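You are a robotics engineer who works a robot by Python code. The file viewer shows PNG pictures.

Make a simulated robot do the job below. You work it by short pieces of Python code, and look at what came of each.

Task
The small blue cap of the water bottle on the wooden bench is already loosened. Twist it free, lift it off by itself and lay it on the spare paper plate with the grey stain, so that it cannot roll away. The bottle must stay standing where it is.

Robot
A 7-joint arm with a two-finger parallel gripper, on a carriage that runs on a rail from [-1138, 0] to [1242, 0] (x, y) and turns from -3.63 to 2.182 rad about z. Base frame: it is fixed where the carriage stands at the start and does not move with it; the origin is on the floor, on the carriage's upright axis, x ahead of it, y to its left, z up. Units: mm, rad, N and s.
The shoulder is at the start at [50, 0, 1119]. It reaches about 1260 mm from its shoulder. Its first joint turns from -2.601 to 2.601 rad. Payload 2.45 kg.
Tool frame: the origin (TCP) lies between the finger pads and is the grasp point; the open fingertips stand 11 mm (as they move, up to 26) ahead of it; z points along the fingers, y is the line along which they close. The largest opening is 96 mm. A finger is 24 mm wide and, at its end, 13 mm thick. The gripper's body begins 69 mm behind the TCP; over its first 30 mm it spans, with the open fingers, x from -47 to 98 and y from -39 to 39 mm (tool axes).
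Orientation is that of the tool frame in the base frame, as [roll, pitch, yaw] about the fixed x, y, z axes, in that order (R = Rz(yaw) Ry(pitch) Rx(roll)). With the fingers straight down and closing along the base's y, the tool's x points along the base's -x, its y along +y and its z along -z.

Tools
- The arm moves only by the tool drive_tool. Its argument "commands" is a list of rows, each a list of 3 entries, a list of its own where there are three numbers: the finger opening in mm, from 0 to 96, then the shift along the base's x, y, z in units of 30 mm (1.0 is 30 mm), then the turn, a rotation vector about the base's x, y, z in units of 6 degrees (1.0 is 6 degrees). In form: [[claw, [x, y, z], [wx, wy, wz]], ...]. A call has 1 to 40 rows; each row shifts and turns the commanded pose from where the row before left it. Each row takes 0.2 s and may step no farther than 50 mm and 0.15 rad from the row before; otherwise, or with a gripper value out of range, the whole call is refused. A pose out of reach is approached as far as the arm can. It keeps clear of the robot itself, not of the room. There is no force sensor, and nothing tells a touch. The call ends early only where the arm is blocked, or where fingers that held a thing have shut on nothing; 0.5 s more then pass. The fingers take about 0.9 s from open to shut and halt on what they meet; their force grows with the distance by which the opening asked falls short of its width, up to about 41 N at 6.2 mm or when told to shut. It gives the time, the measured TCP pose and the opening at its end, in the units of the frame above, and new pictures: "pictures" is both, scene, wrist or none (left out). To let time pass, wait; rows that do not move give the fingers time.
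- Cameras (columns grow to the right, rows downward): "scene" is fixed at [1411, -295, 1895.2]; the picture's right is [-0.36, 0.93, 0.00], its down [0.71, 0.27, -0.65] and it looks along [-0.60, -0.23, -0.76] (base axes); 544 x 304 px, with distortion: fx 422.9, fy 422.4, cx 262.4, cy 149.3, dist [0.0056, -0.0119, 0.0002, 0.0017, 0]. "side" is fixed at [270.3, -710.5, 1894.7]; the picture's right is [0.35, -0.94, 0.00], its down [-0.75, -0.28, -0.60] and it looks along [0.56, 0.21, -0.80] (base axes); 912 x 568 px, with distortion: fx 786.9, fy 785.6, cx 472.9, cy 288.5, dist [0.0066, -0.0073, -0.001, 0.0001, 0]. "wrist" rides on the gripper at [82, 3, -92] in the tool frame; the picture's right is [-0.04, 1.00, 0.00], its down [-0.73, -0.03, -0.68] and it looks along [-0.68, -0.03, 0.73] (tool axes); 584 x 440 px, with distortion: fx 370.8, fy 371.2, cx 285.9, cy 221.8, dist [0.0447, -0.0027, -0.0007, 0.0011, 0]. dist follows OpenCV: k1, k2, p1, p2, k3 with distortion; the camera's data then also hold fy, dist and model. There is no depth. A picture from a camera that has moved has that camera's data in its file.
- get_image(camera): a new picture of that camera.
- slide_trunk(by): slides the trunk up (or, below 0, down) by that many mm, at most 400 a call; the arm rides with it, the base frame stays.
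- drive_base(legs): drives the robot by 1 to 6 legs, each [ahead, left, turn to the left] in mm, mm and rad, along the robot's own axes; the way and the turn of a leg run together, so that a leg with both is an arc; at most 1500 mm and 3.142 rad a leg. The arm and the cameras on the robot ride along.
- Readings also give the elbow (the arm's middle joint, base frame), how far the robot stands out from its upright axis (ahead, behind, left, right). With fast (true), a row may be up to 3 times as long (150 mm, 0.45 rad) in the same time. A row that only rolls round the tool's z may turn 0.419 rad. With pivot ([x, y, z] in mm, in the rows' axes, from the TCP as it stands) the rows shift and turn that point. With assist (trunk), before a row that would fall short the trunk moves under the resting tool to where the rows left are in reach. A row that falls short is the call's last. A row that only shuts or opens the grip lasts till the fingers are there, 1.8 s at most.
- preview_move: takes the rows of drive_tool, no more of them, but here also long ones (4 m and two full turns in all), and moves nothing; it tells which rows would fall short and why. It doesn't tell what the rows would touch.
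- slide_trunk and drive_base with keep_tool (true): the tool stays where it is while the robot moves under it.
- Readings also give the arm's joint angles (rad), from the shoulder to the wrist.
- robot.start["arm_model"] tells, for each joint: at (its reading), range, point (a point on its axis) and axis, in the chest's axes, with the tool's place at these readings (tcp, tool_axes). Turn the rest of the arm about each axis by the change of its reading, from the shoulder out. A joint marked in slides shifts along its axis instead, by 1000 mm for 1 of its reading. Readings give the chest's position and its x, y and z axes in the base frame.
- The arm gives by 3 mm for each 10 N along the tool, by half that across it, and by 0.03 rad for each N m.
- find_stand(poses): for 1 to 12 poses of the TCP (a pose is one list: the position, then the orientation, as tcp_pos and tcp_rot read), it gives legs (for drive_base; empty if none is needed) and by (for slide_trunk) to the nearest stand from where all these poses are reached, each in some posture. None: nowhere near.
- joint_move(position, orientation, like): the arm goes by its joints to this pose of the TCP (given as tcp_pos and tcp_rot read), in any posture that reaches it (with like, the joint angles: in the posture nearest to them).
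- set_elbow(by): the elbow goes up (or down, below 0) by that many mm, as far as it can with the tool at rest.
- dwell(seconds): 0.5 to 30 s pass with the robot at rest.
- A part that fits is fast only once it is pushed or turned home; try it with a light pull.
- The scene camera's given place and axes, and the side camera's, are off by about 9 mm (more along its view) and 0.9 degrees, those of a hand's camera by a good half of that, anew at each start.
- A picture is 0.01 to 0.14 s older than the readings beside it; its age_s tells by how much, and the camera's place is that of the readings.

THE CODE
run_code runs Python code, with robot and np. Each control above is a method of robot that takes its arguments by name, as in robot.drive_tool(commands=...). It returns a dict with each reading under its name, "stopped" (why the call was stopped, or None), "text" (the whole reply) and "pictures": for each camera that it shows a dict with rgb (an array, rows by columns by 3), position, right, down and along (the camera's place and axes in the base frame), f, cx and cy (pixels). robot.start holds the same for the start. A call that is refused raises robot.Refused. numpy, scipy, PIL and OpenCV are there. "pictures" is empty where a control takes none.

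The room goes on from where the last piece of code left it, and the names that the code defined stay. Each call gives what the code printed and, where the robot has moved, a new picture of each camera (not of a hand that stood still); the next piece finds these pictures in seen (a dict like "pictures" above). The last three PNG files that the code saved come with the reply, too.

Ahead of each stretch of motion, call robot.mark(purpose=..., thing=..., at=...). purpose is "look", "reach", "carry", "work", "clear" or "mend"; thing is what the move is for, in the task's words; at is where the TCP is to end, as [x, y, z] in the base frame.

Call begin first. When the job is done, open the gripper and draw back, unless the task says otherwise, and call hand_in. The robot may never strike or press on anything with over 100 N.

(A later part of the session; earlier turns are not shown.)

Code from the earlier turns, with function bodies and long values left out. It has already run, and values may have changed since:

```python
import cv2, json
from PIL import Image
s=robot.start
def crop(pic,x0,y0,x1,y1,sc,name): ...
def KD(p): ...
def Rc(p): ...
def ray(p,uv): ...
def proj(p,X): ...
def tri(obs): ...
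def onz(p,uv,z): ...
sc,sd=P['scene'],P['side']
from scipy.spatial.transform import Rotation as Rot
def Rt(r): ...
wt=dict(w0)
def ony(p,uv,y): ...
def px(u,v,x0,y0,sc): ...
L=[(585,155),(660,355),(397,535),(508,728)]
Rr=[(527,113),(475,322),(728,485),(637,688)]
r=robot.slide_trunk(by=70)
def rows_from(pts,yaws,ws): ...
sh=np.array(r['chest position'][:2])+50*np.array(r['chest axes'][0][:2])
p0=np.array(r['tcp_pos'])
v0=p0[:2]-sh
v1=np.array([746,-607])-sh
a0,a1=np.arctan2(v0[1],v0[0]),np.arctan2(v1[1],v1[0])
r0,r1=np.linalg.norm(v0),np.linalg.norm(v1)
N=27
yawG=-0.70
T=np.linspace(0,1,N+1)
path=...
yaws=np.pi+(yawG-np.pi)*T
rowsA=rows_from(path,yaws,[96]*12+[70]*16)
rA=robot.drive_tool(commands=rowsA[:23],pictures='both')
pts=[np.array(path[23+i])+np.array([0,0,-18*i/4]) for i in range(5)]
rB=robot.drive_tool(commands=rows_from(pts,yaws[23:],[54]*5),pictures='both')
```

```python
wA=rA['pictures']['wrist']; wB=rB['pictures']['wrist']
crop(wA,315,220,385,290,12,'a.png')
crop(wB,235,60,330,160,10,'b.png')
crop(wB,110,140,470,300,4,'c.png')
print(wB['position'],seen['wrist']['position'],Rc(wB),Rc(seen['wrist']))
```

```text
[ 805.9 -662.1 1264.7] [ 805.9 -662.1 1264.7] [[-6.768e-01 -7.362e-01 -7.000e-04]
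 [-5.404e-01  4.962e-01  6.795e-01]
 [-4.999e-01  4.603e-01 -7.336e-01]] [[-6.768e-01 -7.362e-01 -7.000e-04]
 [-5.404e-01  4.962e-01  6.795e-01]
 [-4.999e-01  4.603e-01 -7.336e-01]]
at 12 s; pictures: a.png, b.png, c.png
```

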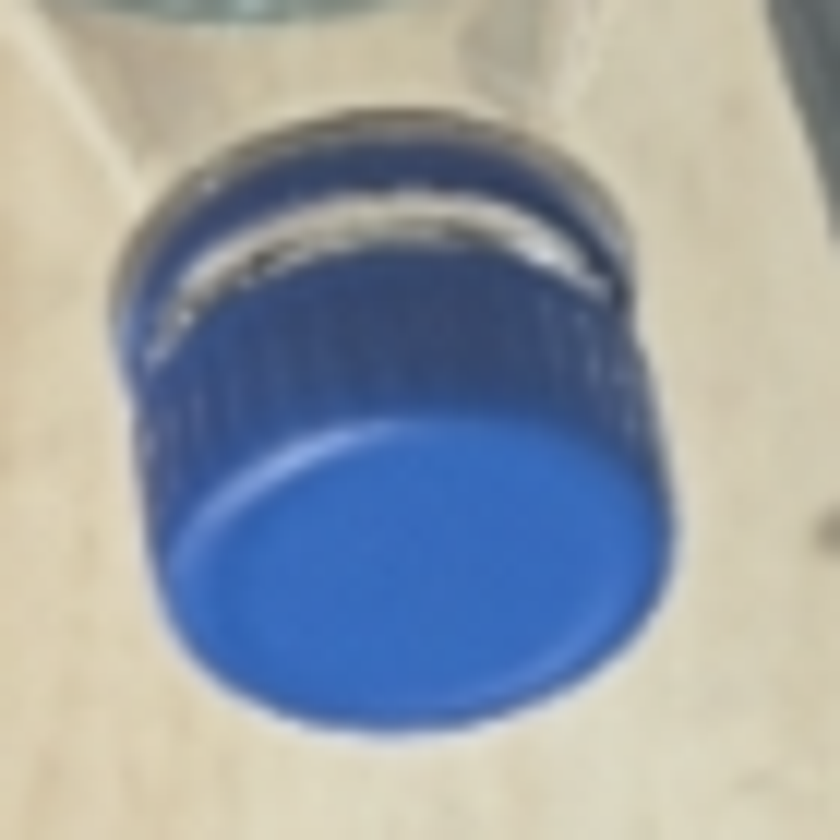

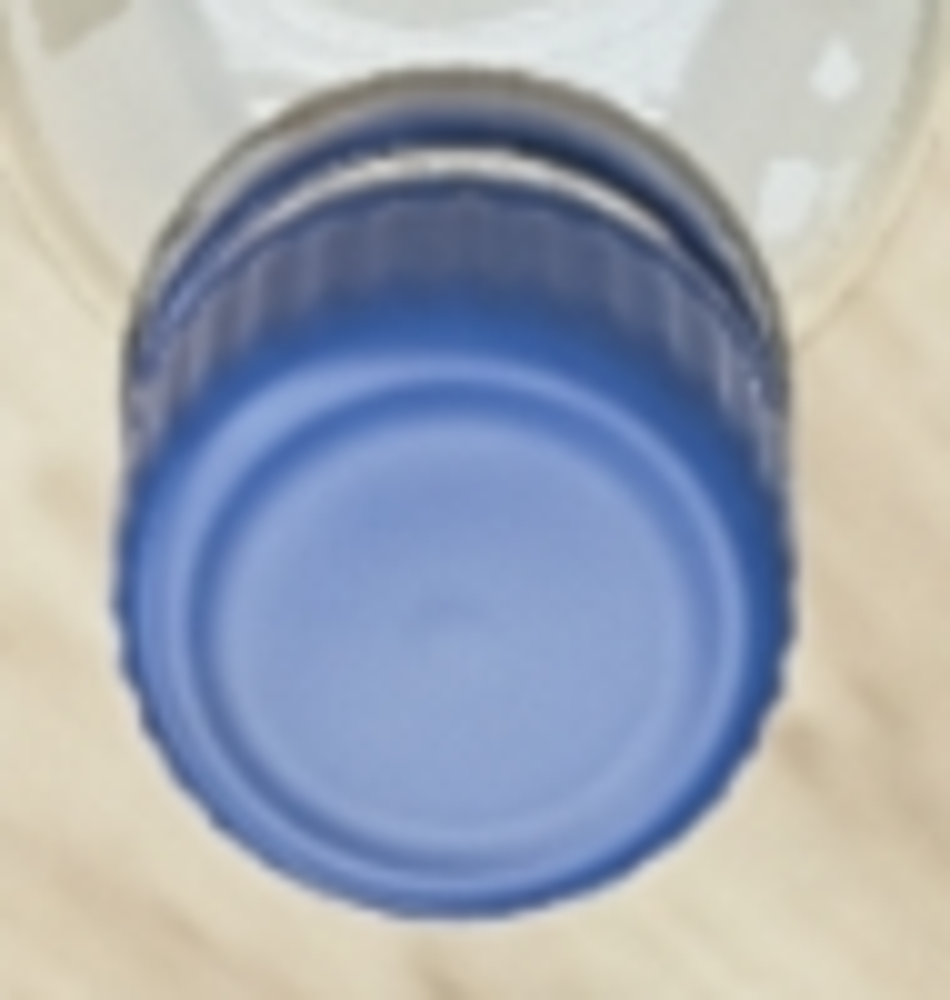

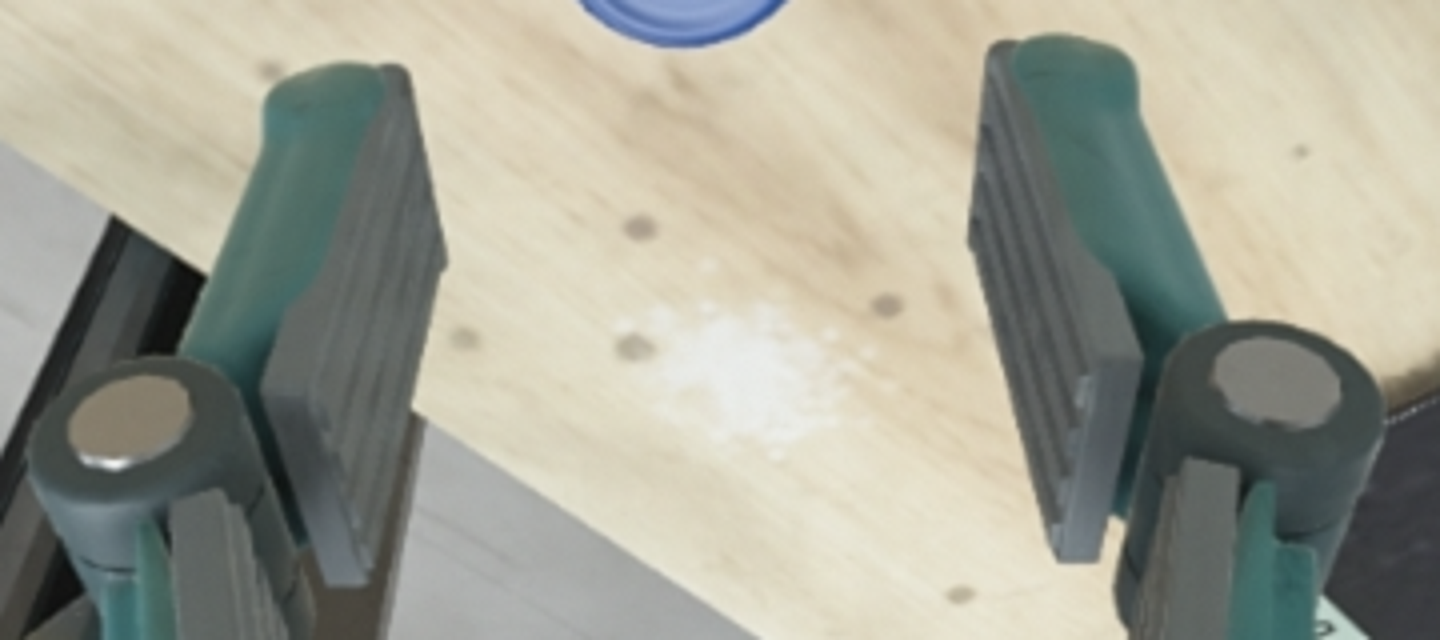

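```python
from scipy.optimize import least_squares
from scipy.ndimage import gaussian_filter
def blob(p,uv,sg=1.3,rad=2):
    g=p['rgb'].astype(float).mean(2); d=gaussian_filter(g,sg*2.5)-gaussian_filter(g,sg)
    u,v=int(round(uv[0])),int(round(uv[1])); w=d[v-rad:v+rad+1,u-rad:u+rad+1]; j,i=np.unravel_index(w.argmax(),w.shape); u+=i-rad; v+=j-rad
    du=0.5*(d[v,u-1]-d[v,u+1])/(d[v,u-1]-2*d[v,u]+d[v,u+1]); dv=0.5*(d[v-1,u]-d[v+1,u])/(d[v-1,u]-2*d[v,u]+d[v+1,u])
    return (u+du,v+dv)
views={'sc':(sc,None),'sd':(sd,None),'A':(wA,rA),'B':(wB,rB)}
raw={'A':(2,dict(I=(422,283),H=(431,322),G=(583,257),F=(950,295),K=(452,463),L=(417,501),M=(526,528),N=(620,542),O=(773,527),Q=(480,638),R=(224,179))),
'B':(2,dict(I=(378,208),H=(416,246),K=(540,394),L=(537,453),M=(663,433),O=(974,292),Q=(700,577),S=(452,450))),
'sc':(3,dict(I=(861,579),H=(874,557),G=(765,547),F=(599,438),K=(933,474),L=(979,459),M=(921,408),N=(866,370),O=(762,339),Q=(1026,337),S=(1006,500),R=(881,758),A=(497,737),B=(580,774),C=(327,783),D=(402,668))),
'sd':(1,dict(I=(389,399),H=(376,416),K=(366,499),L=(326,514),S=(309,475),F=(627,529),G=(490,434),A=(633,315),B=(582,298),C=(713.5,292),D=(700.5,350)))}
obs=[]
for v,(k,d) in raw.items():
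    for n,uv in d.items():
        obs.append((v,n,blob(views[v][0],px(*uv,0,0,k),sg={'sc':1.0,'sd':1.7}.get(v,2.0) if not(n=='O' and v=='B') else 3.5),0.35))
obs+=[('A','cap',px(412,573,315,220,12),0.6),('B','cap',px(452,630,235,60,10),0.5),('sd','cap',px(407,184,470,330,7),0.4),('sc','cap',px(397,176,200,110,10),0.4)]
pads=[(95.9,[px(*a,0,140,4) for a in L],[px(*a,292,140,4) for a in Rr]),
(69.7,[px(*a,0,0,2) for a in [(379,324),(403,423),(313,490),(351,589)]],[px(*a,0,0,2) for a in [(762,310),(746,410),(833,472),(803,575)]]),
(54.2,[px(*a,110,140,4) for a in [(408,68),(448,265),(303,398),(367,585)]],[px(*a,110,140,4) for a in [(988,45),(967,243),(1097,362),(1057,562)]])]
def adj(p,e):
    q=dict(p); q['position']=p['position']+e[:3]; M=Rc(p)@Rot.from_rotvec(e[3:]).as_matrix().T
    q['right'],q['down'],q['along']=M; return q
def wcam(r,e,pic=None,de=np.zeros(6)):
    t=adj(wt,e); R=Rot.from_rotvec(de[3:]).as_matrix()@Rt(r); q=dict(t); q['position']=np.array(r['tcp_pos'])+de[:3]+R@t['position']; q['right'],q['down'],q['along']=Rc(t)@R.T
    if pic is not None: q['rgb']=pic['rgb']
    return q
def BA():
    names=sorted({o[1] for o in obs}-{'cap'}); wv=[v for v in views if views[v][1] is not None]
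    def unpack(x):
        ew,es,ed=x[:6],x[6:12],x[12:18]; zb=x[18]; cap=x[19:22]; a,a2,e,Lp=x[22:26]; k=26
        zt=x[k:k+len(pads)]; k+=len(pads); de=x[k:k+6*len(wv)].reshape(-1,6); k+=6*len(wv)
        return ew,es,ed,zb,cap,a,a2,e,Lp,zt,de,x[k:].reshape(-1,2)
    def f(x):
        ew,es,ed,zb,cap,a,a2,e,Lp,zt,de,xy=unpack(x)
        C={'sc':adj(sc,es),'sd':adj(sd,ed)}
        for i,v in enumerate(wv): C[v]=wcam(views[v][1],ew,de=de[i])
        res=[]
        for v,n,uv,sg in obs:
            X=cap if n=='cap' else [*xy[names.index(n)],zb]
            res+=list((proj(C[v],X)[0]-uv)/sg)
        t=adj(wt,ew)
        for (w,Lc,Rc_),z in zip(pads,zt):
            for sgn,cs in((-1,Lc),(1,Rc_)):
                y=sgn*(w/2+e); res+=list(((proj(t,[[a,y,z],[-a,y,z],[a2,y,z-Lp],[-a2,y,z-Lp]])-np.array(cs))/0.9).ravel())
        res+=list(ew[:3]/3)+list(ew[3:]/0.006)+list(es[:3]/8)+list(es[3:]/0.012)+list(ed[:3]/8)+list(ed[3:]/0.012)
        res+=[(a-11.7)/0.6,(a2-11.5)/0.8,(e-0.2)/0.5,(zt[0]-10.8)/0.7]+list((de/np.array([.4,.4,.4,.0015,.0015,.0015])).ravel())
        return np.array(res)
    xy0=[onz(views[o[0]][0],o[2],900)[:2] for o in [next(o for o in obs if o[1]==n) for n in names]]
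    x0=np.r_[np.zeros(18),900,746,-607,1118,12,12,0,42,[20]*len(pads),np.zeros(6*len(wv)),np.ravel(xy0)]
    so=least_squares(f,x0,x_scale='jac',loss='soft_l1'); sg=np.sqrt(np.diag(np.linalg.inv(so.jac.T@so.jac)))
    np.set_printoptions(precision=3,suppress=True)
    for n,a,b in zip('ew es ed zb cap a a2 e Lp zt de'.split(),unpack(so.x),unpack(sg)): print(n,a,'+-',b)
    print('rms',np.sqrt((so.fun**2).mean()),[(o[:2],so.fun[2*i:2*i+2]) for i,o in enumerate(obs) if abs(so.fun[2*i:2*i+2]).max()>1.8 or o[1]=='cap'])
    return unpack(so.x)
U=BA()
```

```text
ew [ 3.392  0.688 -3.245 -0.008  0.009 -0.001] +- [0.906 0.435 1.343 0.002 0.003 0.003]
es [-13.104   0.51   -4.565   0.004  -0.009   0.006] +- [4.942 4.395 5.058 0.004 0.004 0.003]
ed [ 2.799  9.986 -1.018 -0.021 -0.003 -0.005] +- [4.212 4.589 5.002 0.004 0.004 0.004]
zb 894.5546360941437 +- 2.431442686481984
cap [ 750.858 -610.263 1116.198] +- [0.945 0.678 1.48 ]
a 11.761381355305055 +- 0.1774956266180265
a2 11.322003339025779 +- 0.18347582297345053
e 0.624527599345896 +- 0.4646280853267779
Lp 41.99518585904186 +- 0.5235427045999749
zt [10.885 20.433 23.332] +- [0.7   0.754 0.768]
de [[ 0.279 -0.24   0.051 -0.001  0.     0.001]
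 [-0.261  0.215 -0.039  0.002 -0.    -0.   ]] +- [[0.502 0.453 0.389 0.002 0.001 0.001]
 [0.485 0.44  0.388 0.002 0.001 0.001]]
rms 13.936434895961817 [(('A', 'O'), array([2.191, 0.091])), (('B', 'S'), array([-0.067,  3.633])), (('sc', 'R'), array([ 40.389, -78.198])), (('sd', 'I'), array([109.78 ,  44.485])), (('sd', 'H'), array([109.946,  28.86 ])), (('sd', 'K'), array([-2.118, -1.705])), (('sd', 'S'), array([20.04 , -0.335])), (('sd', 'G'), array([-1.926, -1.109])), (('A', 'cap'), array([-0.014, -0.056])), (('B', 'cap'), array([0.159, 0.081])), (('sd', 'cap'), array([-0.07 , -0.206])), (('sc', 'cap'), array([-0.131,  0.467]))]
at 12 s; pictures: none, as the robot has not moved
```

```python
obs=[o for o in obs if o[:2] not in [('sd','I'),('sd','H'),('sd','S')] and o[1]!='R']
obs+=[('sd','I',blob(sd,(427.5,414.5),1.7),0.35),('sd','H',blob(sd,(414.5,426),1.7),0.35)]
U=BA()
ew,es,ed,zb,cap=U[:5]; de=U[10]
cA=wcam(rA,ew,wA,de[0]); cB=wcam(rB,ew,wB,de[1]); cS=adj(sc,es); cD=adj(sd,ed)
def circ(c,r,n=90): t=np.linspace(0,2*np.pi,n); return np.c_[c[0]+r*np.cos(t),c[1]+r*np.sin(t),np.full(n,c[2])]
def over(p,box,k,curves,name,rgb=None):
    x0,y0,x1,y1=box; im=np.array(Image.fromarray((p['rgb'] if rgb is None else rgb)[y0:y1,x0:x1]).resize(((x1-x0)*k,(y1-y0)*k),Image.BICUBIC))
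    for c,col in zip(curves,[(255,0,0),(0,255,0),(255,255,0),(255,0,255),(0,255,255)]*3):
        for u in (proj(p,c)+.5-[x0,y0])*k-.5: cv2.circle(im,(int(round(u[0])),int(round(u[1]))),1,col,-1)
    Image.fromarray(im).save(name)
cs=[circ(cap-[0,0,1],15),circ(cap-[0,0,13],15.2),circ([cap[0],cap[1],zb+5],31)]
over(cA,(315,220,385,290),12,cs,'a.png'); over(cB,(235,60,330,160),9,cs,'b.png'); over(cD,(470,330,580,470),7,cs,'c.png')
```

```text
ew [ 3.61   0.781 -2.421 -0.008  0.004 -0.   ] +- [0.872 0.407 1.267 0.002 0.003 0.003]
es [ -7.136  -0.009 -10.007   0.005  -0.001   0.006] +- [4.343 4.276 5.032 0.003 0.004 0.003]
ed [-1.598 -0.238  0.28  -0.011 -0.007 -0.001] +- [3.864 3.285 4.48  0.003 0.004 0.003]
zb 896.3212252949567 +- 2.271149766326846
cap [ 750.757 -610.132 1116.566] +- [0.89  0.661 1.436]
a 11.75787778809027 +- 0.17541232032132578
a2 11.361926028293887 +- 0.1821649932361117
e 0.5449490267136682 +- 0.44870022141984184
Lp 41.65623474025569 +- 0.4911779693857891
zt [10.859 20.342 23.21 ] +- [0.694 0.746 0.759]
de [[ 0.227 -0.235 -0.043  0.    -0.     0.001]
 [-0.201  0.236  0.058  0.001  0.001 -0.   ]] +- [[0.461 0.449 0.382 0.001 0.001 0.001]
 [0.443 0.45  0.386 0.002 0.001 0.001]]
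rms 1.1055934507268397 [(('A', 'O'), array([ 2.049, -0.142])), (('A', 'cap'), array([ 0.375, -0.338])), (('B', 'cap'), array([-0.119,  0.104])), (('sd', 'cap'), array([-0.275,  0.039])), (('sc', 'cap'), array([-0.168, -0.52 ]))]
at 12 s; pictures: a.png, b.png, c.png
```

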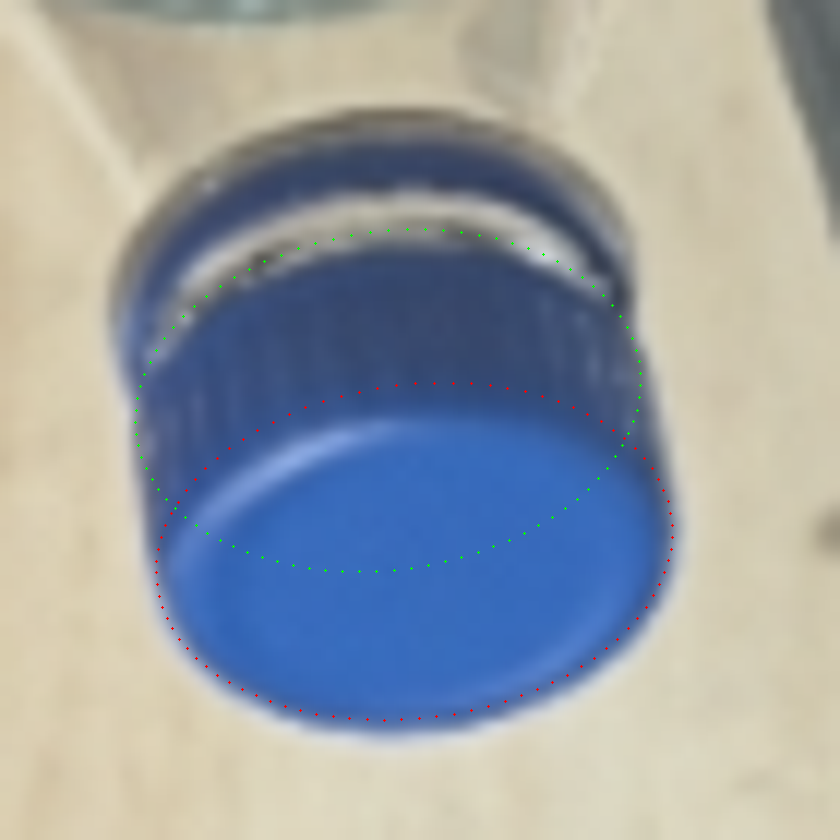

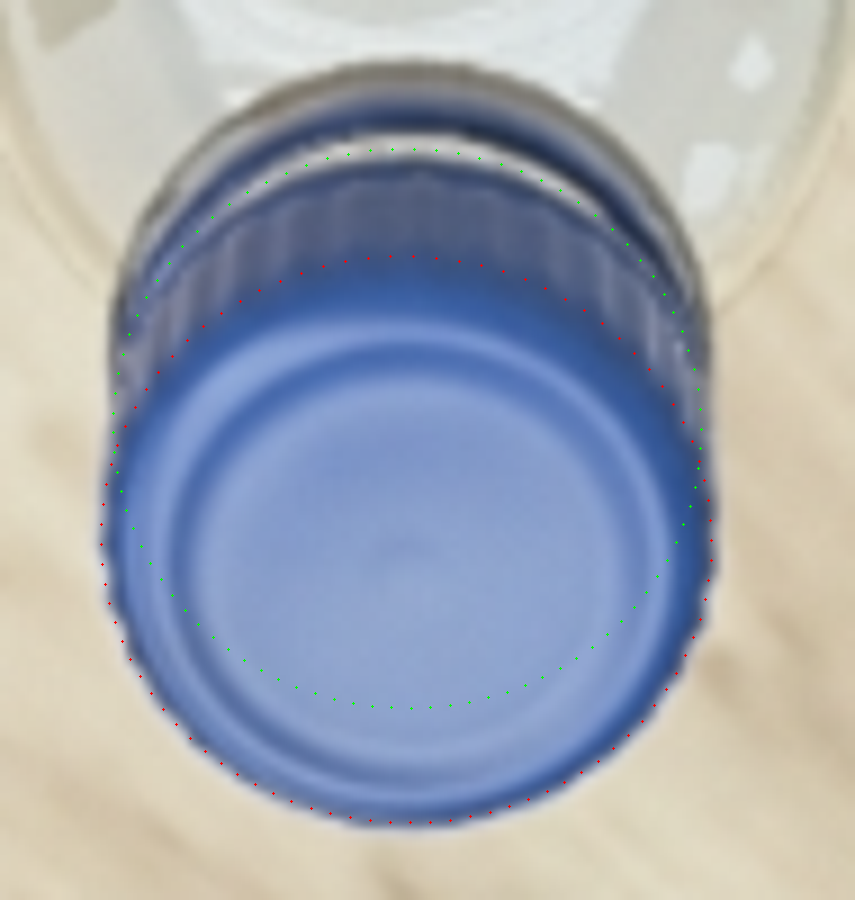

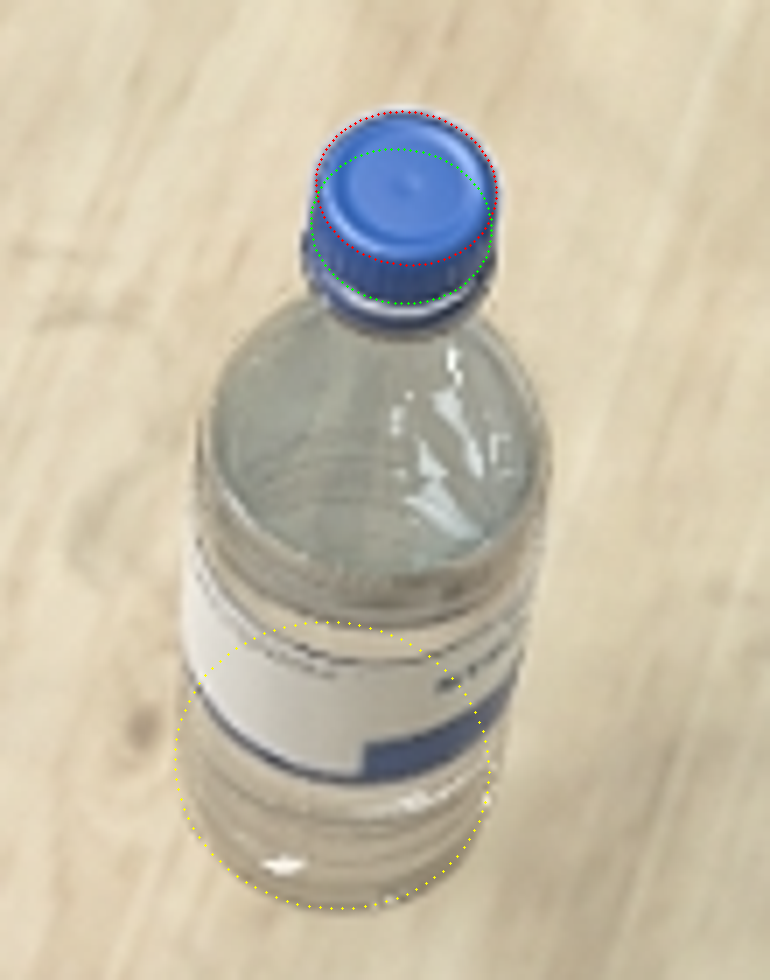

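```python
G=np.array([750.7,-610.1,1132.8])
robot.mark(purpose="reach",thing="small blue cap of the water bottle",at=G.tolist())
p0=np.array(rB['tcp_pos']); 
pts=[p0+(G-p0)*np.array([a,a,b]) for a,b in [(0,0),(.6,.25),(1,.6),(1,.87),(1,1)]]
rC=robot.drive_tool(commands=rows_from(pts,[0]*5,[54,54,54,42,42]),pictures='wrist'); print(rC['text'])
wC=rC['pictures']['wrist']; cC=wcam(rC,ew,wC)
over(cC,(190,110,390,290),6,[circ(cap-[0,0,1],15),circ(cap-[0,0,12],15.2),cap[None]],'a.png')
```

```text
time_s: 13.2
tcp_pos: [750.0, -609.8, 1133.7]
tcp_rot: [3.14, 0.002, -0.702]
width: 42.2
joint angles: [1.477, 1.826, 0.117, 0.056, -0.002, -1.827, 2.361]
elbow: [741.6, -513.7, 1321.8]
joints allow a turn about the tool's z of: [0.524, -5.236]
trunk travel left (down, up): [-694.0, 16.0]
robot x, y, heading: [645.3, -0.7, -0.003]
stands out: [807.0, 1994.0, 278.0, 690.0]
chest position: [644.8, 0.0, 1188.8]
chest axes: [[1.0, -0.003, 0.0], [0.003, 1.0, 0.0], [0.0, 0.0, 1.0]]
at 13 s; pictures: scene, wrist, side, a.png
```

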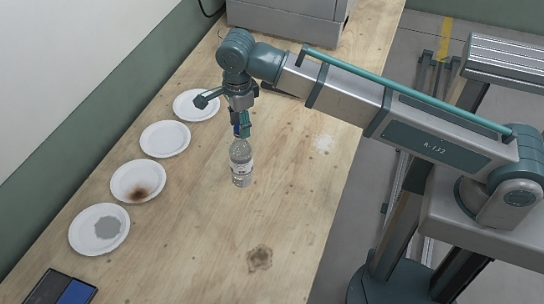

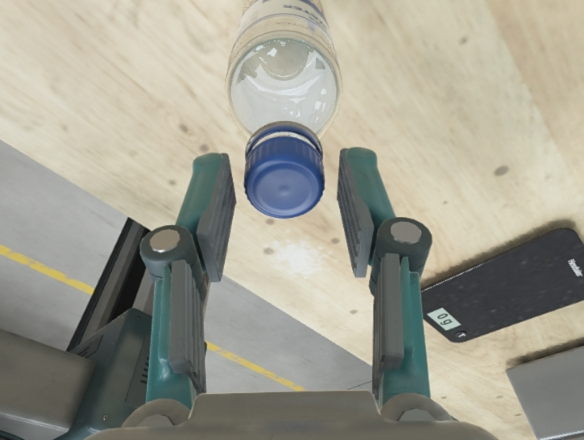

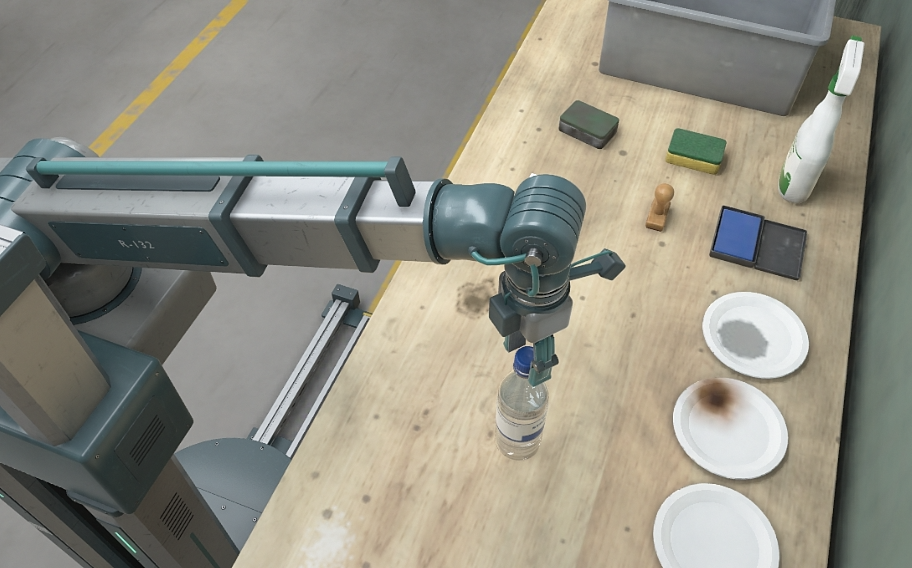

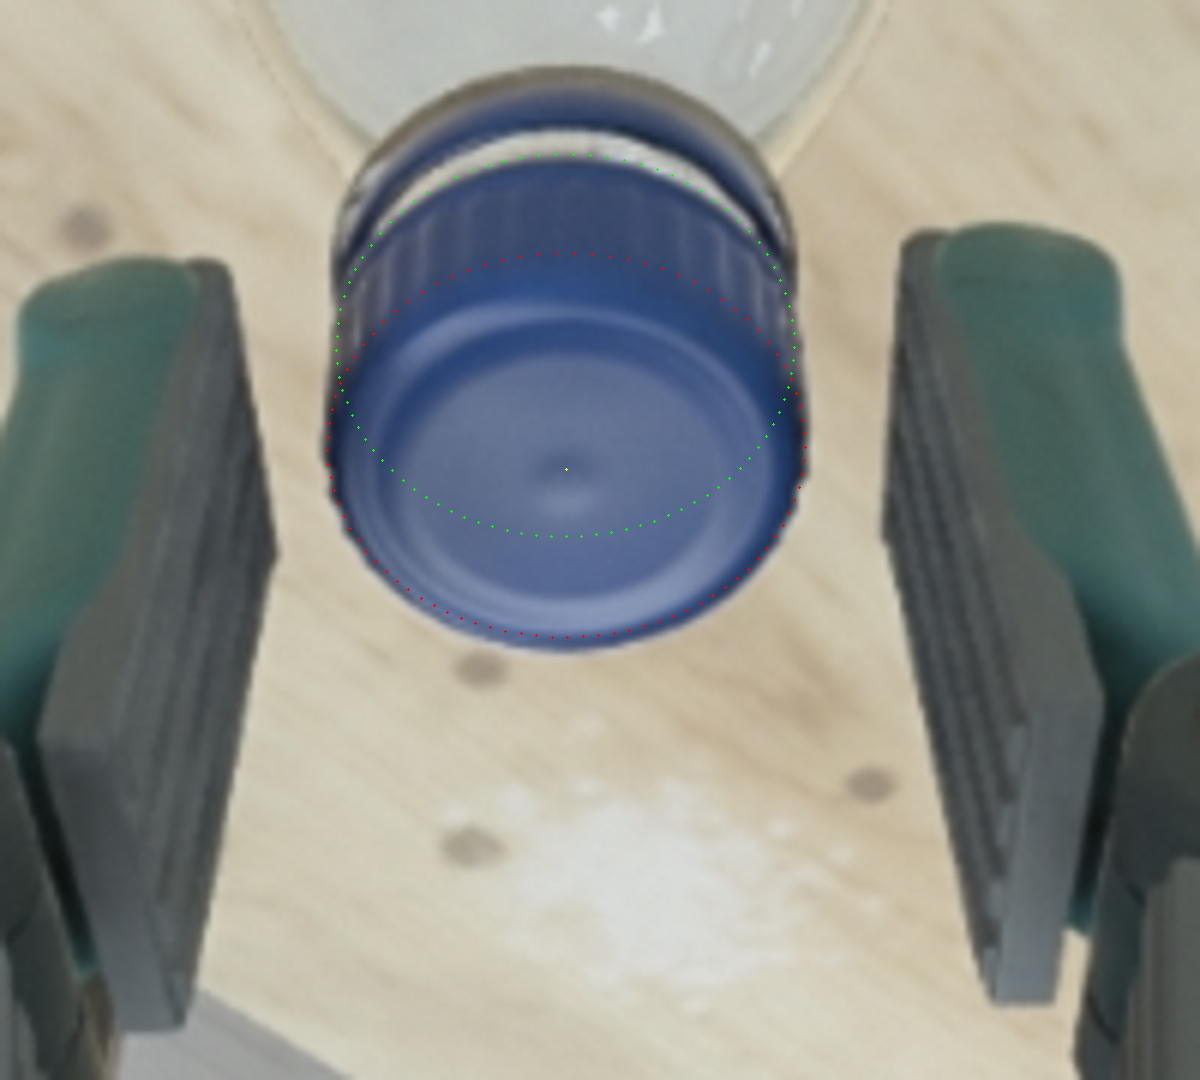

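```python
views['C']=(wC,rC)
names=sorted({o[1] for o in obs}-{'cap'}); xy=U[-1]
for n in 'IHKLMO':
    uv=proj(cC,[*xy[names.index(n)],zb])[0]; b=blob(wC,uv,3.5 if n=='O' else 2.2,3); obs.append(('C',n,b,0.35)); print(n,uv,b)
obs.append(('C','cap',px(566,478,190,110,6),0.5))
pads.append((42.2,[px(*a,190,110,6) for a in [(229,262),(280,555),(117,745),(188,1028)]],[px(*a,190,110,6) for a in [(903,233),(882,535),(1034,704),(992,1003)]]))
U=BA(); ew,es,ed,zb,cap=U[:5]; de=U[10]
print('cap in tool',Rt(rC).T@(cap-np.array(rC['tcp_pos'])-de[2][:3]))
cC=wcam(rC,ew,wC); c2=onz(cC,px(566,478,190,110,6),cap[2]); print(c2,Rt(rC).T@(c2-rC['tcp_pos']))
SC=dict(seen)
```

```text
I [184.373 127.767] (np.float64(183.73217099443255), np.float64(128.1098333427735))
H [204.321 147.544] (np.float64(203.37362862075466), np.float64(146.70641706856938))
K [270.147 220.971] (np.float64(269.4275113379631), np.float64(221.83350432409443))
L [267.74  250.466] (np.float64(267.6016327577397), np.float64(250.73168678176066))
M [334.797 240.218] (np.float64(334.14936164980077), np.float64(240.69891210750575))
O [500.003 170.492] (np.float64(500.465240349017), np.float64(170.80102188845083))
ew [ 3.671  0.676 -2.565 -0.008  0.004 -0.   ] +- [0.735 0.384 1.131 0.002 0.002 0.003]
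es [ -8.107  -0.241 -10.872   0.004  -0.001   0.006] +- [4.179 4.235 4.865 0.003 0.004 0.003]
ed [-0.946  0.221 -1.314 -0.011 -0.008 -0.001] +- [3.67  3.231 4.137 0.003 0.003 0.003]
zb 897.6743130885044 +- 2.032607327132653
cap [ 750.975 -610.205 1117.284] +- [0.725 0.583 1.303]
a 11.780696920723617 +- 0.15115364270922046
a2 11.309160426288985 +- 0.1602494422537037
e 0.5782127665103292 +- 0.3383774146446288
Lp 41.75087548865609 +- 0.4208620762104723
zt [10.848 20.311 23.179 24.972] +- [0.693 0.744 0.755 0.755]
de [[ 0.142 -0.258  0.066  0.     0.     0.   ]
 [-0.104  0.267  0.359  0.001  0.    -0.001]
 [-0.016 -0.006 -0.505 -0.     0.     0.   ]] +- [[0.408 0.452 0.382 0.001 0.001 0.001]
 [0.333 0.368 0.515 0.001 0.001 0.001]
 [0.32  0.334 0.548 0.001 0.001 0.001]]
rms 1.1315208593113284 [(('A', 'O'), array([ 2.506, -0.099])), (('A', 'cap'), array([ 0.583, -0.007])), (('B', 'cap'), array([0.047, 0.344])), (('sd', 'cap'), array([-0.333,  0.105])), (('sc', 'cap'), array([-0.097, -0.559])), (('C', 'H'), array([0.71 , 2.667])), (('C', 'cap'), array([-0.26, -0.33]))]
cap in tool [ 1.046 -0.361 15.909]
[ 750.622 -609.921 1117.284] [ 0.586 -0.335 16.415]
at 13 s; pictures: none, as the robot has not moved
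```

```python
W=25.5
rD=robot.drive_tool(commands=[[36,[0.7/30,-0.3/30,-0.7/30],[0,0,0]],[W,[0,0,0],[0,0,0]]],pictures='wrist'); print(rD['text'])
robot.mark(purpose="work",thing="small blue cap of the water bottle",at=[750.7,-610.1,1135])
def twist(ang,n,rise): return [[W,[0,0,rise/n/30],[0,0,float(np.degrees(ang/n)/6)]] for _ in range(n)]
if 26<rD['width']<32:
    rE=robot.drive_tool(commands=twist(0.42,3,0.1),pictures='wrist'); print(rE['text'])
    sE=robot.get_image(camera='side')['pictures']['side']
    def strip(pics,box,k,name):
        x0,y0,x1,y1=box; a=np.hstack([p['rgb'][y0:y1,x0:x1] for p in pics]); Image.fromarray(a).resize((a.shape[1]*k,a.shape[0]*k),Image.BICUBIC).save(name)
    strip([sd,sE],(470,330,580,470),6,'a.png')
    strip([rD['pictures']['wrist'],rE['pictures']['wrist']],(200,0,370,240),4,'b.png')
```

```text
time_s: 14.0
tcp_pos: [753.9, -610.1, 1132.5]
tcp_rot: [-3.141, 0.0, -0.702]
width: 31.5
joint angles: [1.475, 1.826, 0.117, 0.056, -0.002, -1.826, 2.363]
elbow: [742.4, -513.2, 1324.1]
joints allow a turn about the tool's z of: [0.524, -5.236]
trunk travel left (down, up): [-694.0, 16.0]
robot x, y, heading: [645.3, -0.7, -0.003]
stands out: [807.0, 1994.0, 278.0, 691.0]
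chest position: [644.8, 0.0, 1188.7]
chest axes: [[1.0, -0.003, 0.0], [0.003, 1.0, 0.0], [0.0, 0.0, 1.0]]
time_s: 15.1
tcp_pos: [753.9, -610.1, 1132.5]
tcp_rot: [-3.141, 0.003, -0.28]
width: 31.5
joint angles: [1.475, 1.826, 0.117, 0.056, -0.002, -1.826, 1.943]
elbow: [740.4, -511.4, 1326.2]
joints allow a turn about the tool's z of: [1.047, -4.887]
trunk travel left (down, up): [-694.0, 16.0]
robot x, y, heading: [645.3, -0.7, -0.003]
stands out: [807.0, 1994.0, 278.0, 655.0]
chest position: [644.8, 0.0, 1188.8]
chest axes: [[1.0, -0.003, 0.0], [0.003, 1.0, 0.0], [0.0, 0.0, 1.0]]
at 15 s; pictures: scene, wrist, side, a.png, b.png
```

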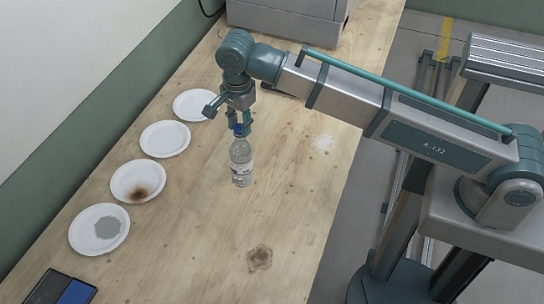

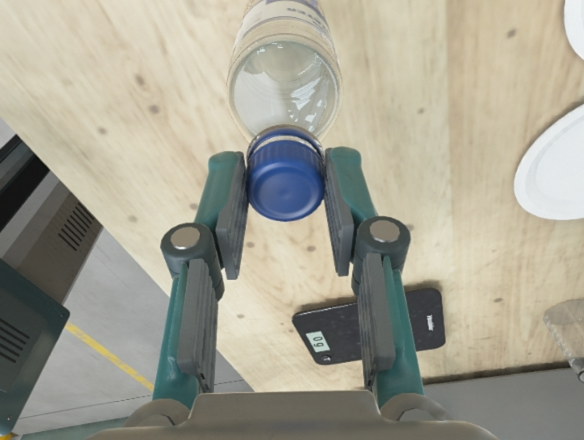

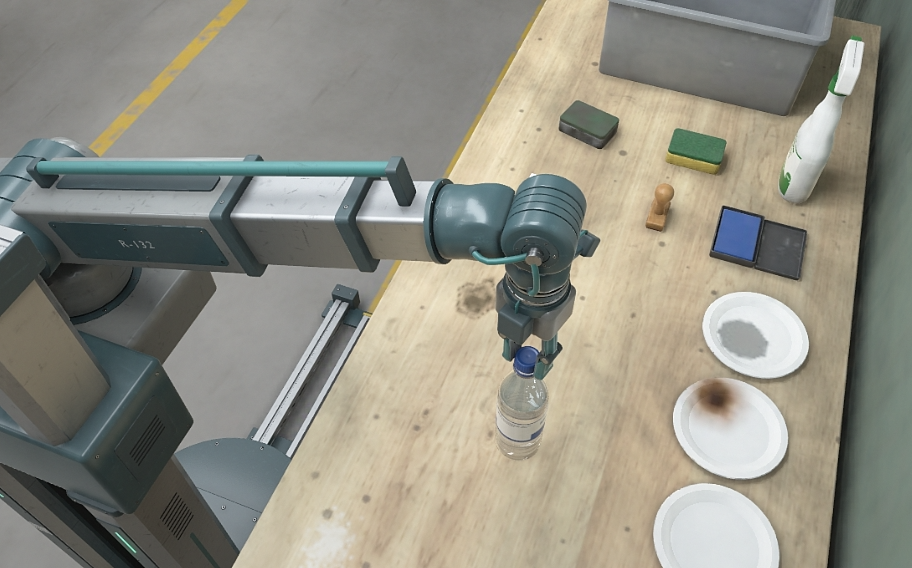

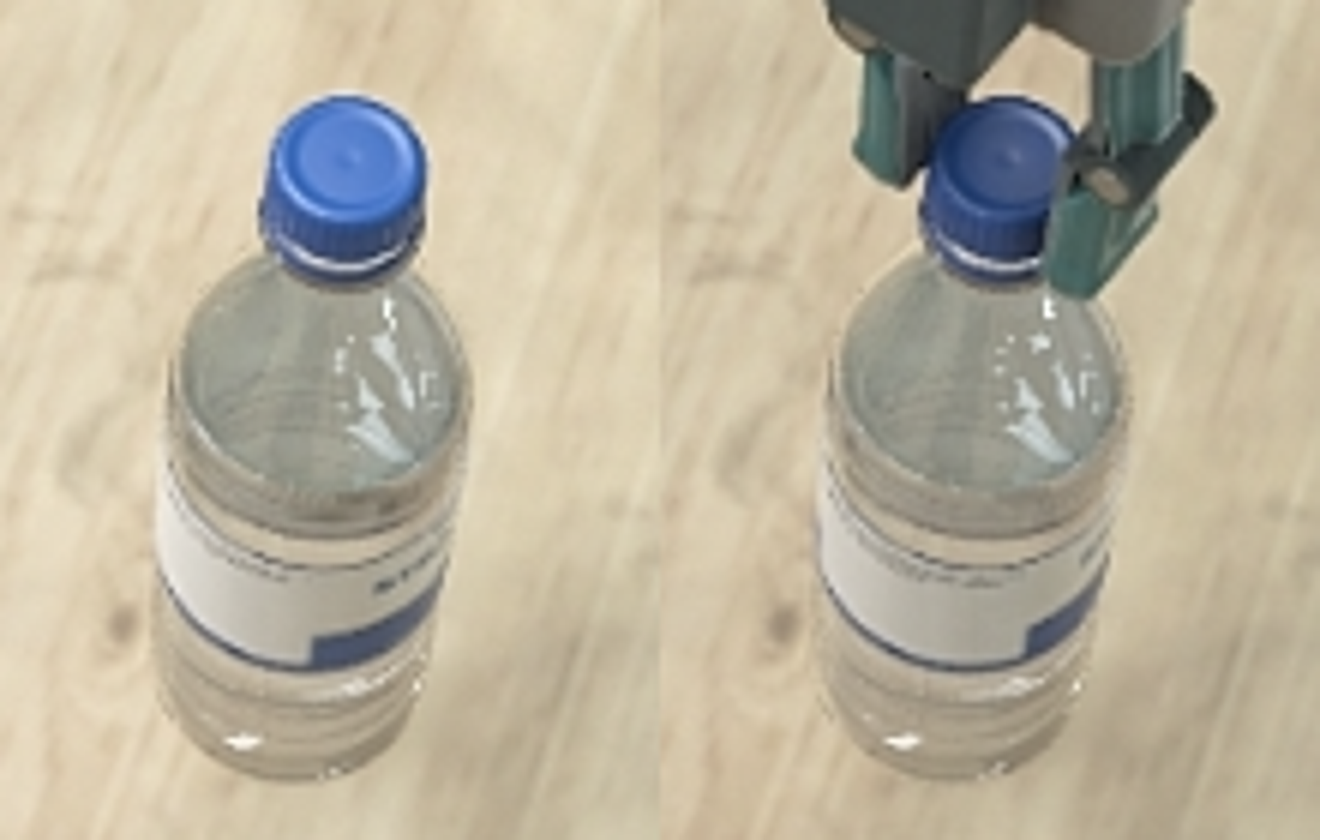

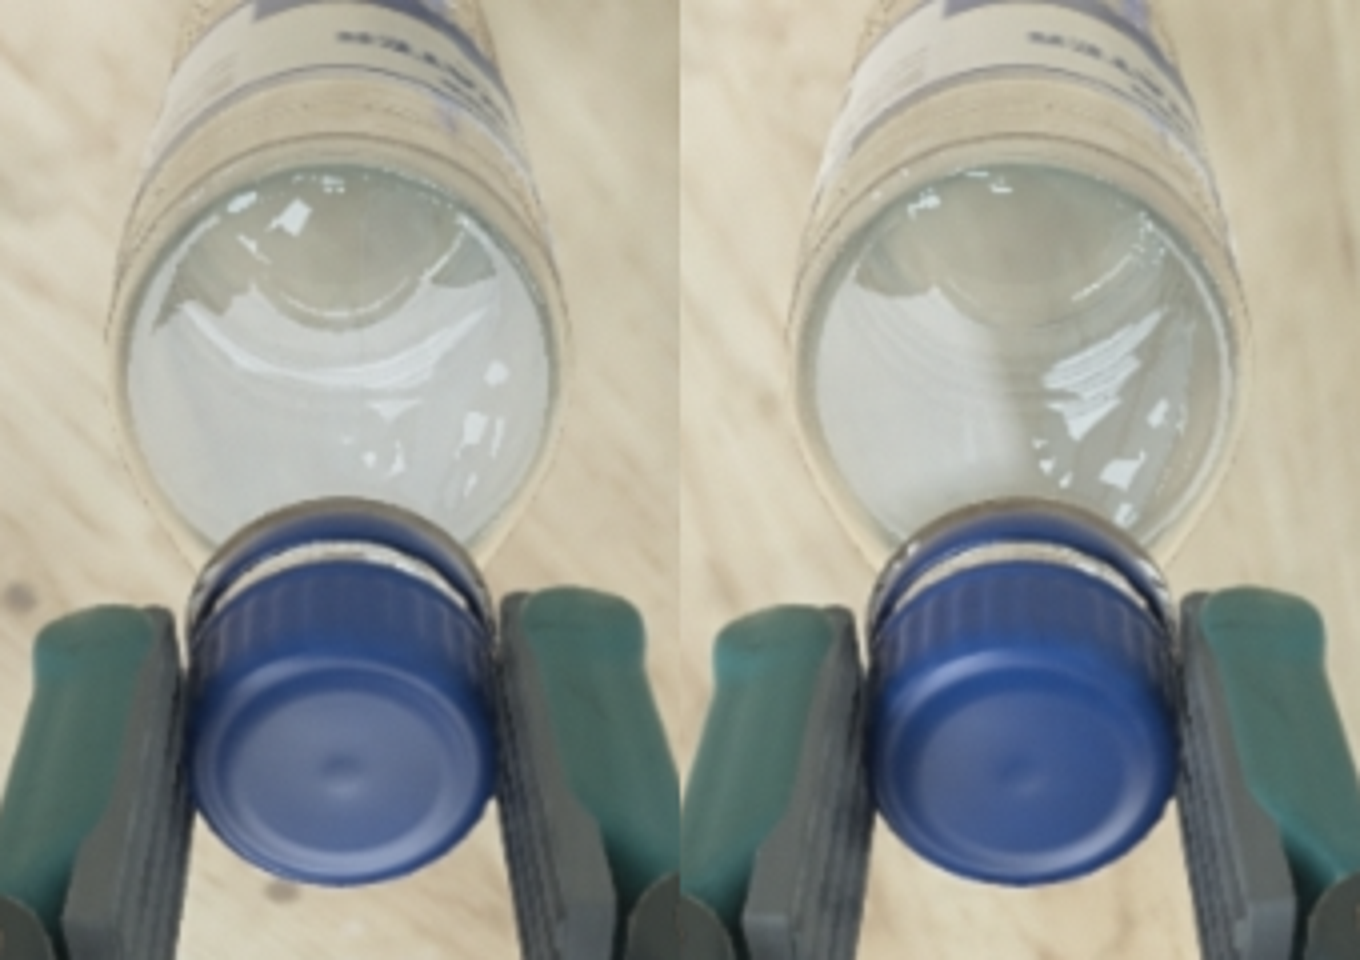

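```python
AM=s['arm_model']
def FK(r):
    q=np.array(r['joint angles'])-np.array(AM['at']); p=np.array(AM['tcp']); R=np.array(AM['tool_axes']).T
    for i in range(6,-1,-1):
        a=np.array(AM['axis'][i]); a=a/np.linalg.norm(a); o=np.array(AM['point'][i])
        if AM['slides'][i]: p=p+a*q[i]*1000
        else:
            M=Rot.from_rotvec(a*q[i]).as_matrix(); p=o+M@(p-o); R=M@R
    C=np.array(r['chest axes']).T
    return np.array(r['chest position'])+C@p, C@R
for n,r_ in dict(s=s,A=rA,B=rB,C=rC,D=rD,E=rE).items():
    p,R=FK(r_); print(n,p,r_['tcp_pos'],Rot.from_matrix(R).as_euler('xyz'),r_['tcp_rot'])
def avg(cam,n=6):
    ps=[robot.get_image(camera=cam)['pictures'][cam] for _ in range(n)]; q=dict(ps[0]); q['rgb']=np.mean([p['rgb'] for p in ps],0).round().astype(np.uint8); return q
sE=avg('side',4); scE=avg('scene',4); wE=avg('wrist',4)
def padc(w,z=25.8,e=0.58):
    out=[]
    for sg in(-1,1):
        y=sg*(w/2+e); out.append(np.array([[x,y,z] for x in np.linspace(-11.8,11.8,9)]+[[x,y,z-k] for x in(-11.8,11.8) for k in range(0,42,3)]))
    return out
pE,RE=FK(rE); cD=adj(sd,ed); cS=adj(sc,es)
cs=[circ(cap-[0,0,1],15),circ(cap-[0,0,12],15.2)]+[c@RE.T+pE for c in padc(31.5)]
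over(cD,(495,325,570,390),14,cs,'a.png',sE['rgb']); over(cS,(218,105,262,148),22,cs,'b.png',scE['rgb'])
crop(wE,220,115,355,235,9,'c.png')
```

```text
s [ 660.926  -35.227 1000.696] [658.6, -34.6, 1000.7] [-3.141 -0.    -3.142] [-3.141, 0.0, -3.142]
A [ 871.242 -585.424 1191.496] [870.7, -585.2, 1193.2] [-3.138 -0.    -0.134] [-3.139, -0.002, -0.134]
B [ 744.206 -606.855 1172.091] [744.6, -607.2, 1172.7] [-3.14   0.002 -0.702] [3.141, 0.001, -0.703]
C [ 749.89  -610.048 1131.968] [750.0, -609.8, 1133.7] [ 3.141  0.002 -0.7  ] [3.14, 0.002, -0.702]
D [ 751.13  -610.153 1131.868] [753.9, -610.1, 1132.5] [ 3.14   0.001 -0.7  ] [-3.141, 0.0, -0.702]
E [ 751.135 -610.155 1131.968] [753.9, -610.1, 1132.5] [ 3.141  0.002 -0.28 ] [-3.141, 0.003, -0.28]
at 15 s; pictures: a.png, b.png, c.png
```

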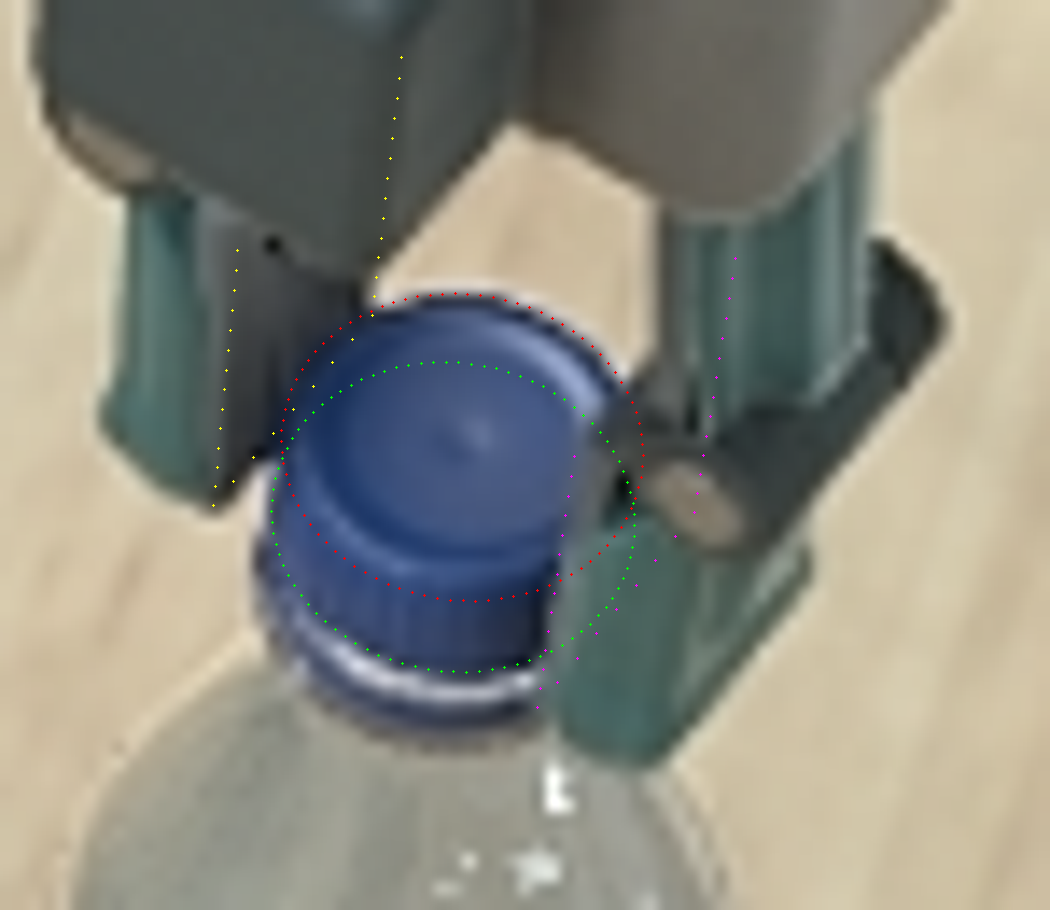

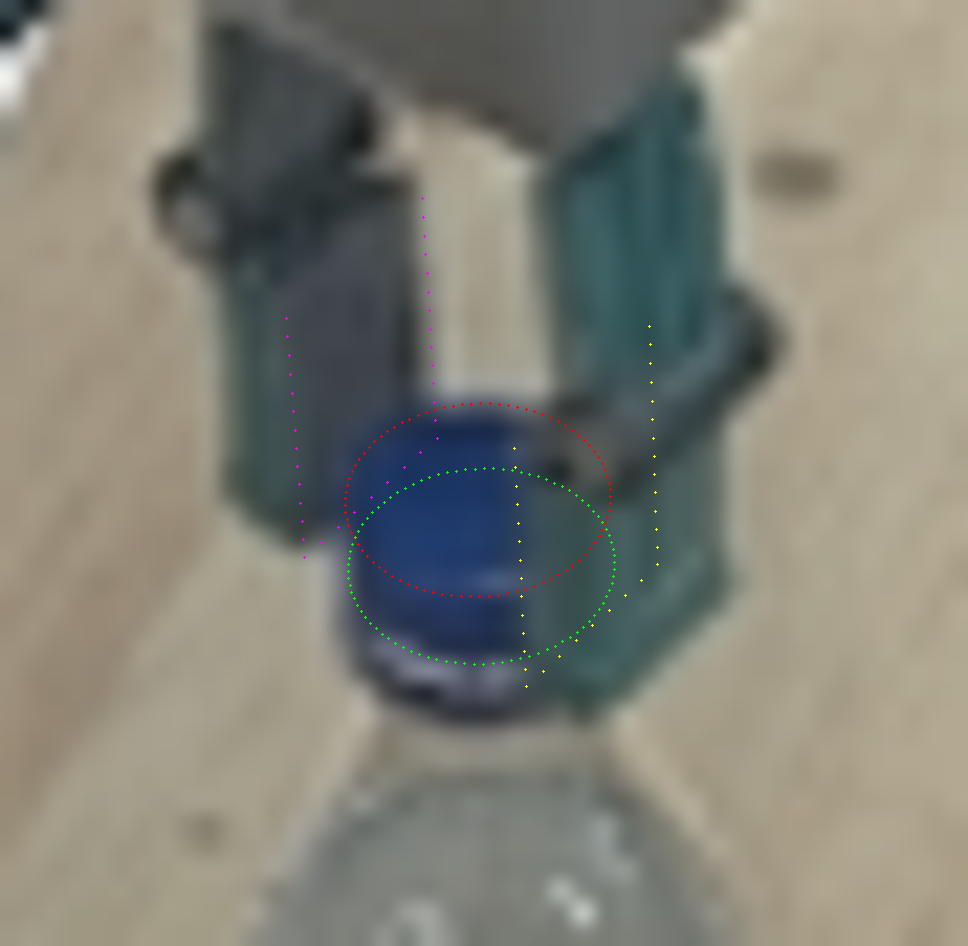

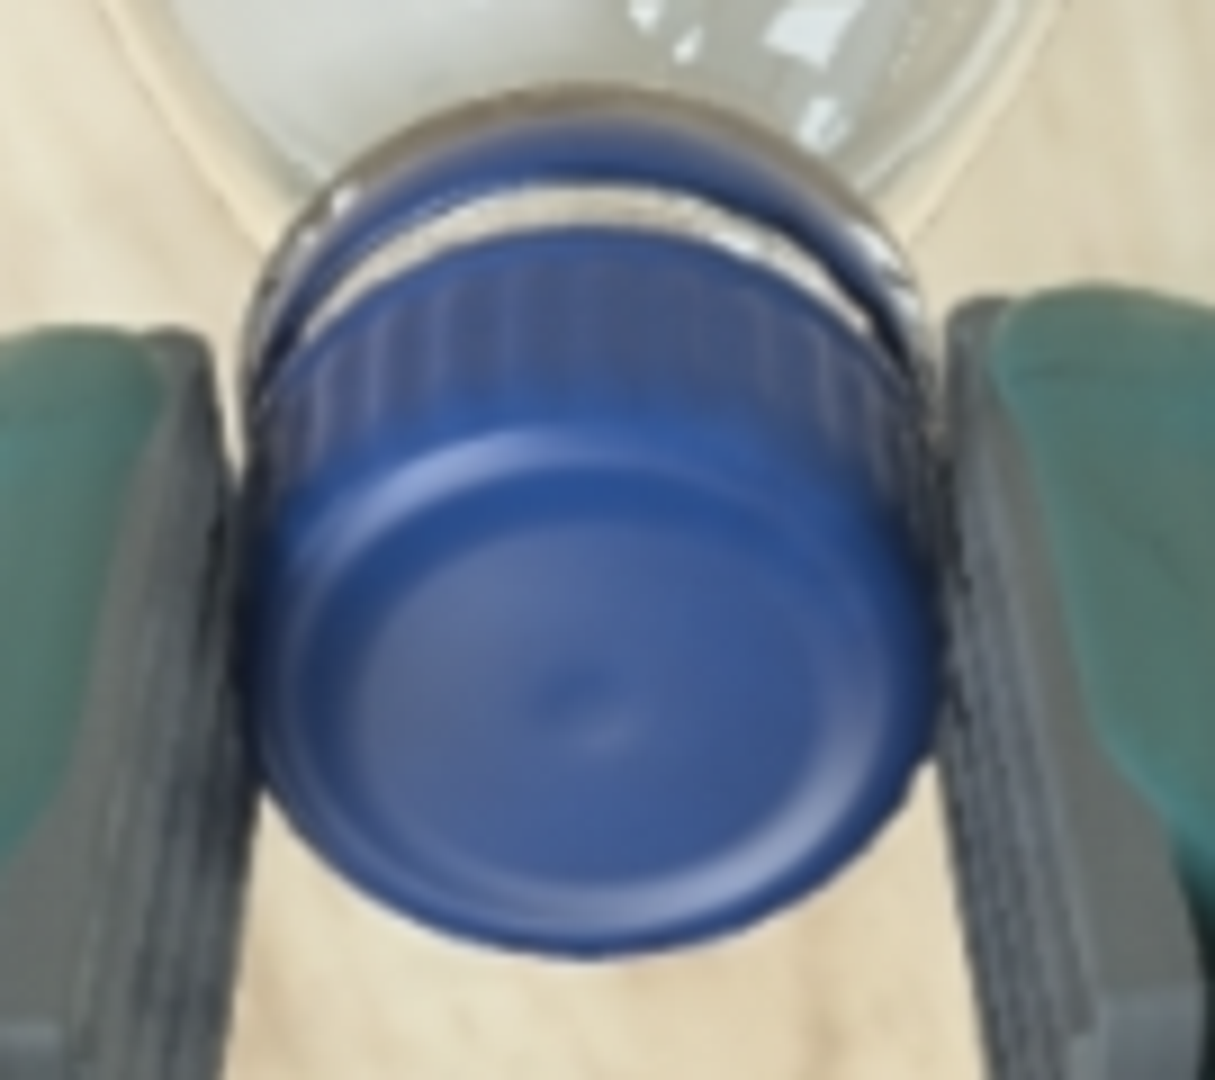

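```python
from scipy.ndimage import map_coordinates
def unwrap(p,rgb,c,r,zs,angs,tool=False):
    A,Z=np.meshgrid(angs,zs); X=np.c_[c[0]+r*np.cos(A).ravel(),c[1]+r*np.sin(A).ravel(),Z.ravel()]
    uv=proj(p,X); return np.stack([map_coordinates(rgb[...,k].astype(float),[uv[:,1],uv[:,0]],order=3).reshape(A.shape) for k in range(3)],-1).clip(0,255).astype(np.uint8)
t=adj(wt,ew); wD=rD['pictures']['wrist']
ct=onz(t,px(590,705,220,115,9),14.7); print(ct)
an=np.radians(np.arange(-70,70,0.125))
u=[unwrap(t,w['rgb'],ct,15.2,np.arange(14,38,.1),an) for w in (wD,wE)]
Image.fromarray(np.vstack(u)).save('a.png')
def shift(a,b,m):
    a=a-gaussian_filter(a,m); b=b-gaussian_filter(b,m); cs=[(a[m:-m]*np.roll(b,-k)[m:-m]).sum() for k in range(-m,m+1)]; return np.argmax(cs)-m
print('rib shift deg',shift(u[0][50:110].mean((0,2)),u[1][50:110].mean((0,2)),36)*0.125)
an2=np.radians(np.arange(120,270,0.15))
v=[unwrap(cD,w['rgb'],cap,32,np.arange(1030,895,-.4),an2) for w in (sd,SC['side'],sE)]
Image.fromarray(np.vstack(v)).save('b.png')
d=(sE['rgb'].astype(float)/sE['rgb'][400:470,560:600].mean((0,1))-sd['rgb'].astype(float)/sd['rgb'][400:470,560:600].mean((0,1)))*600+128
crop({'rgb':d.clip(0,255).astype(np.uint8)},470,330,580,470,7,'c.png')
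```

```text
[ 0.181  0.085 14.7  ]
rib shift deg -0.25
at 15 s; pictures: a.png, b.png, c.png
```

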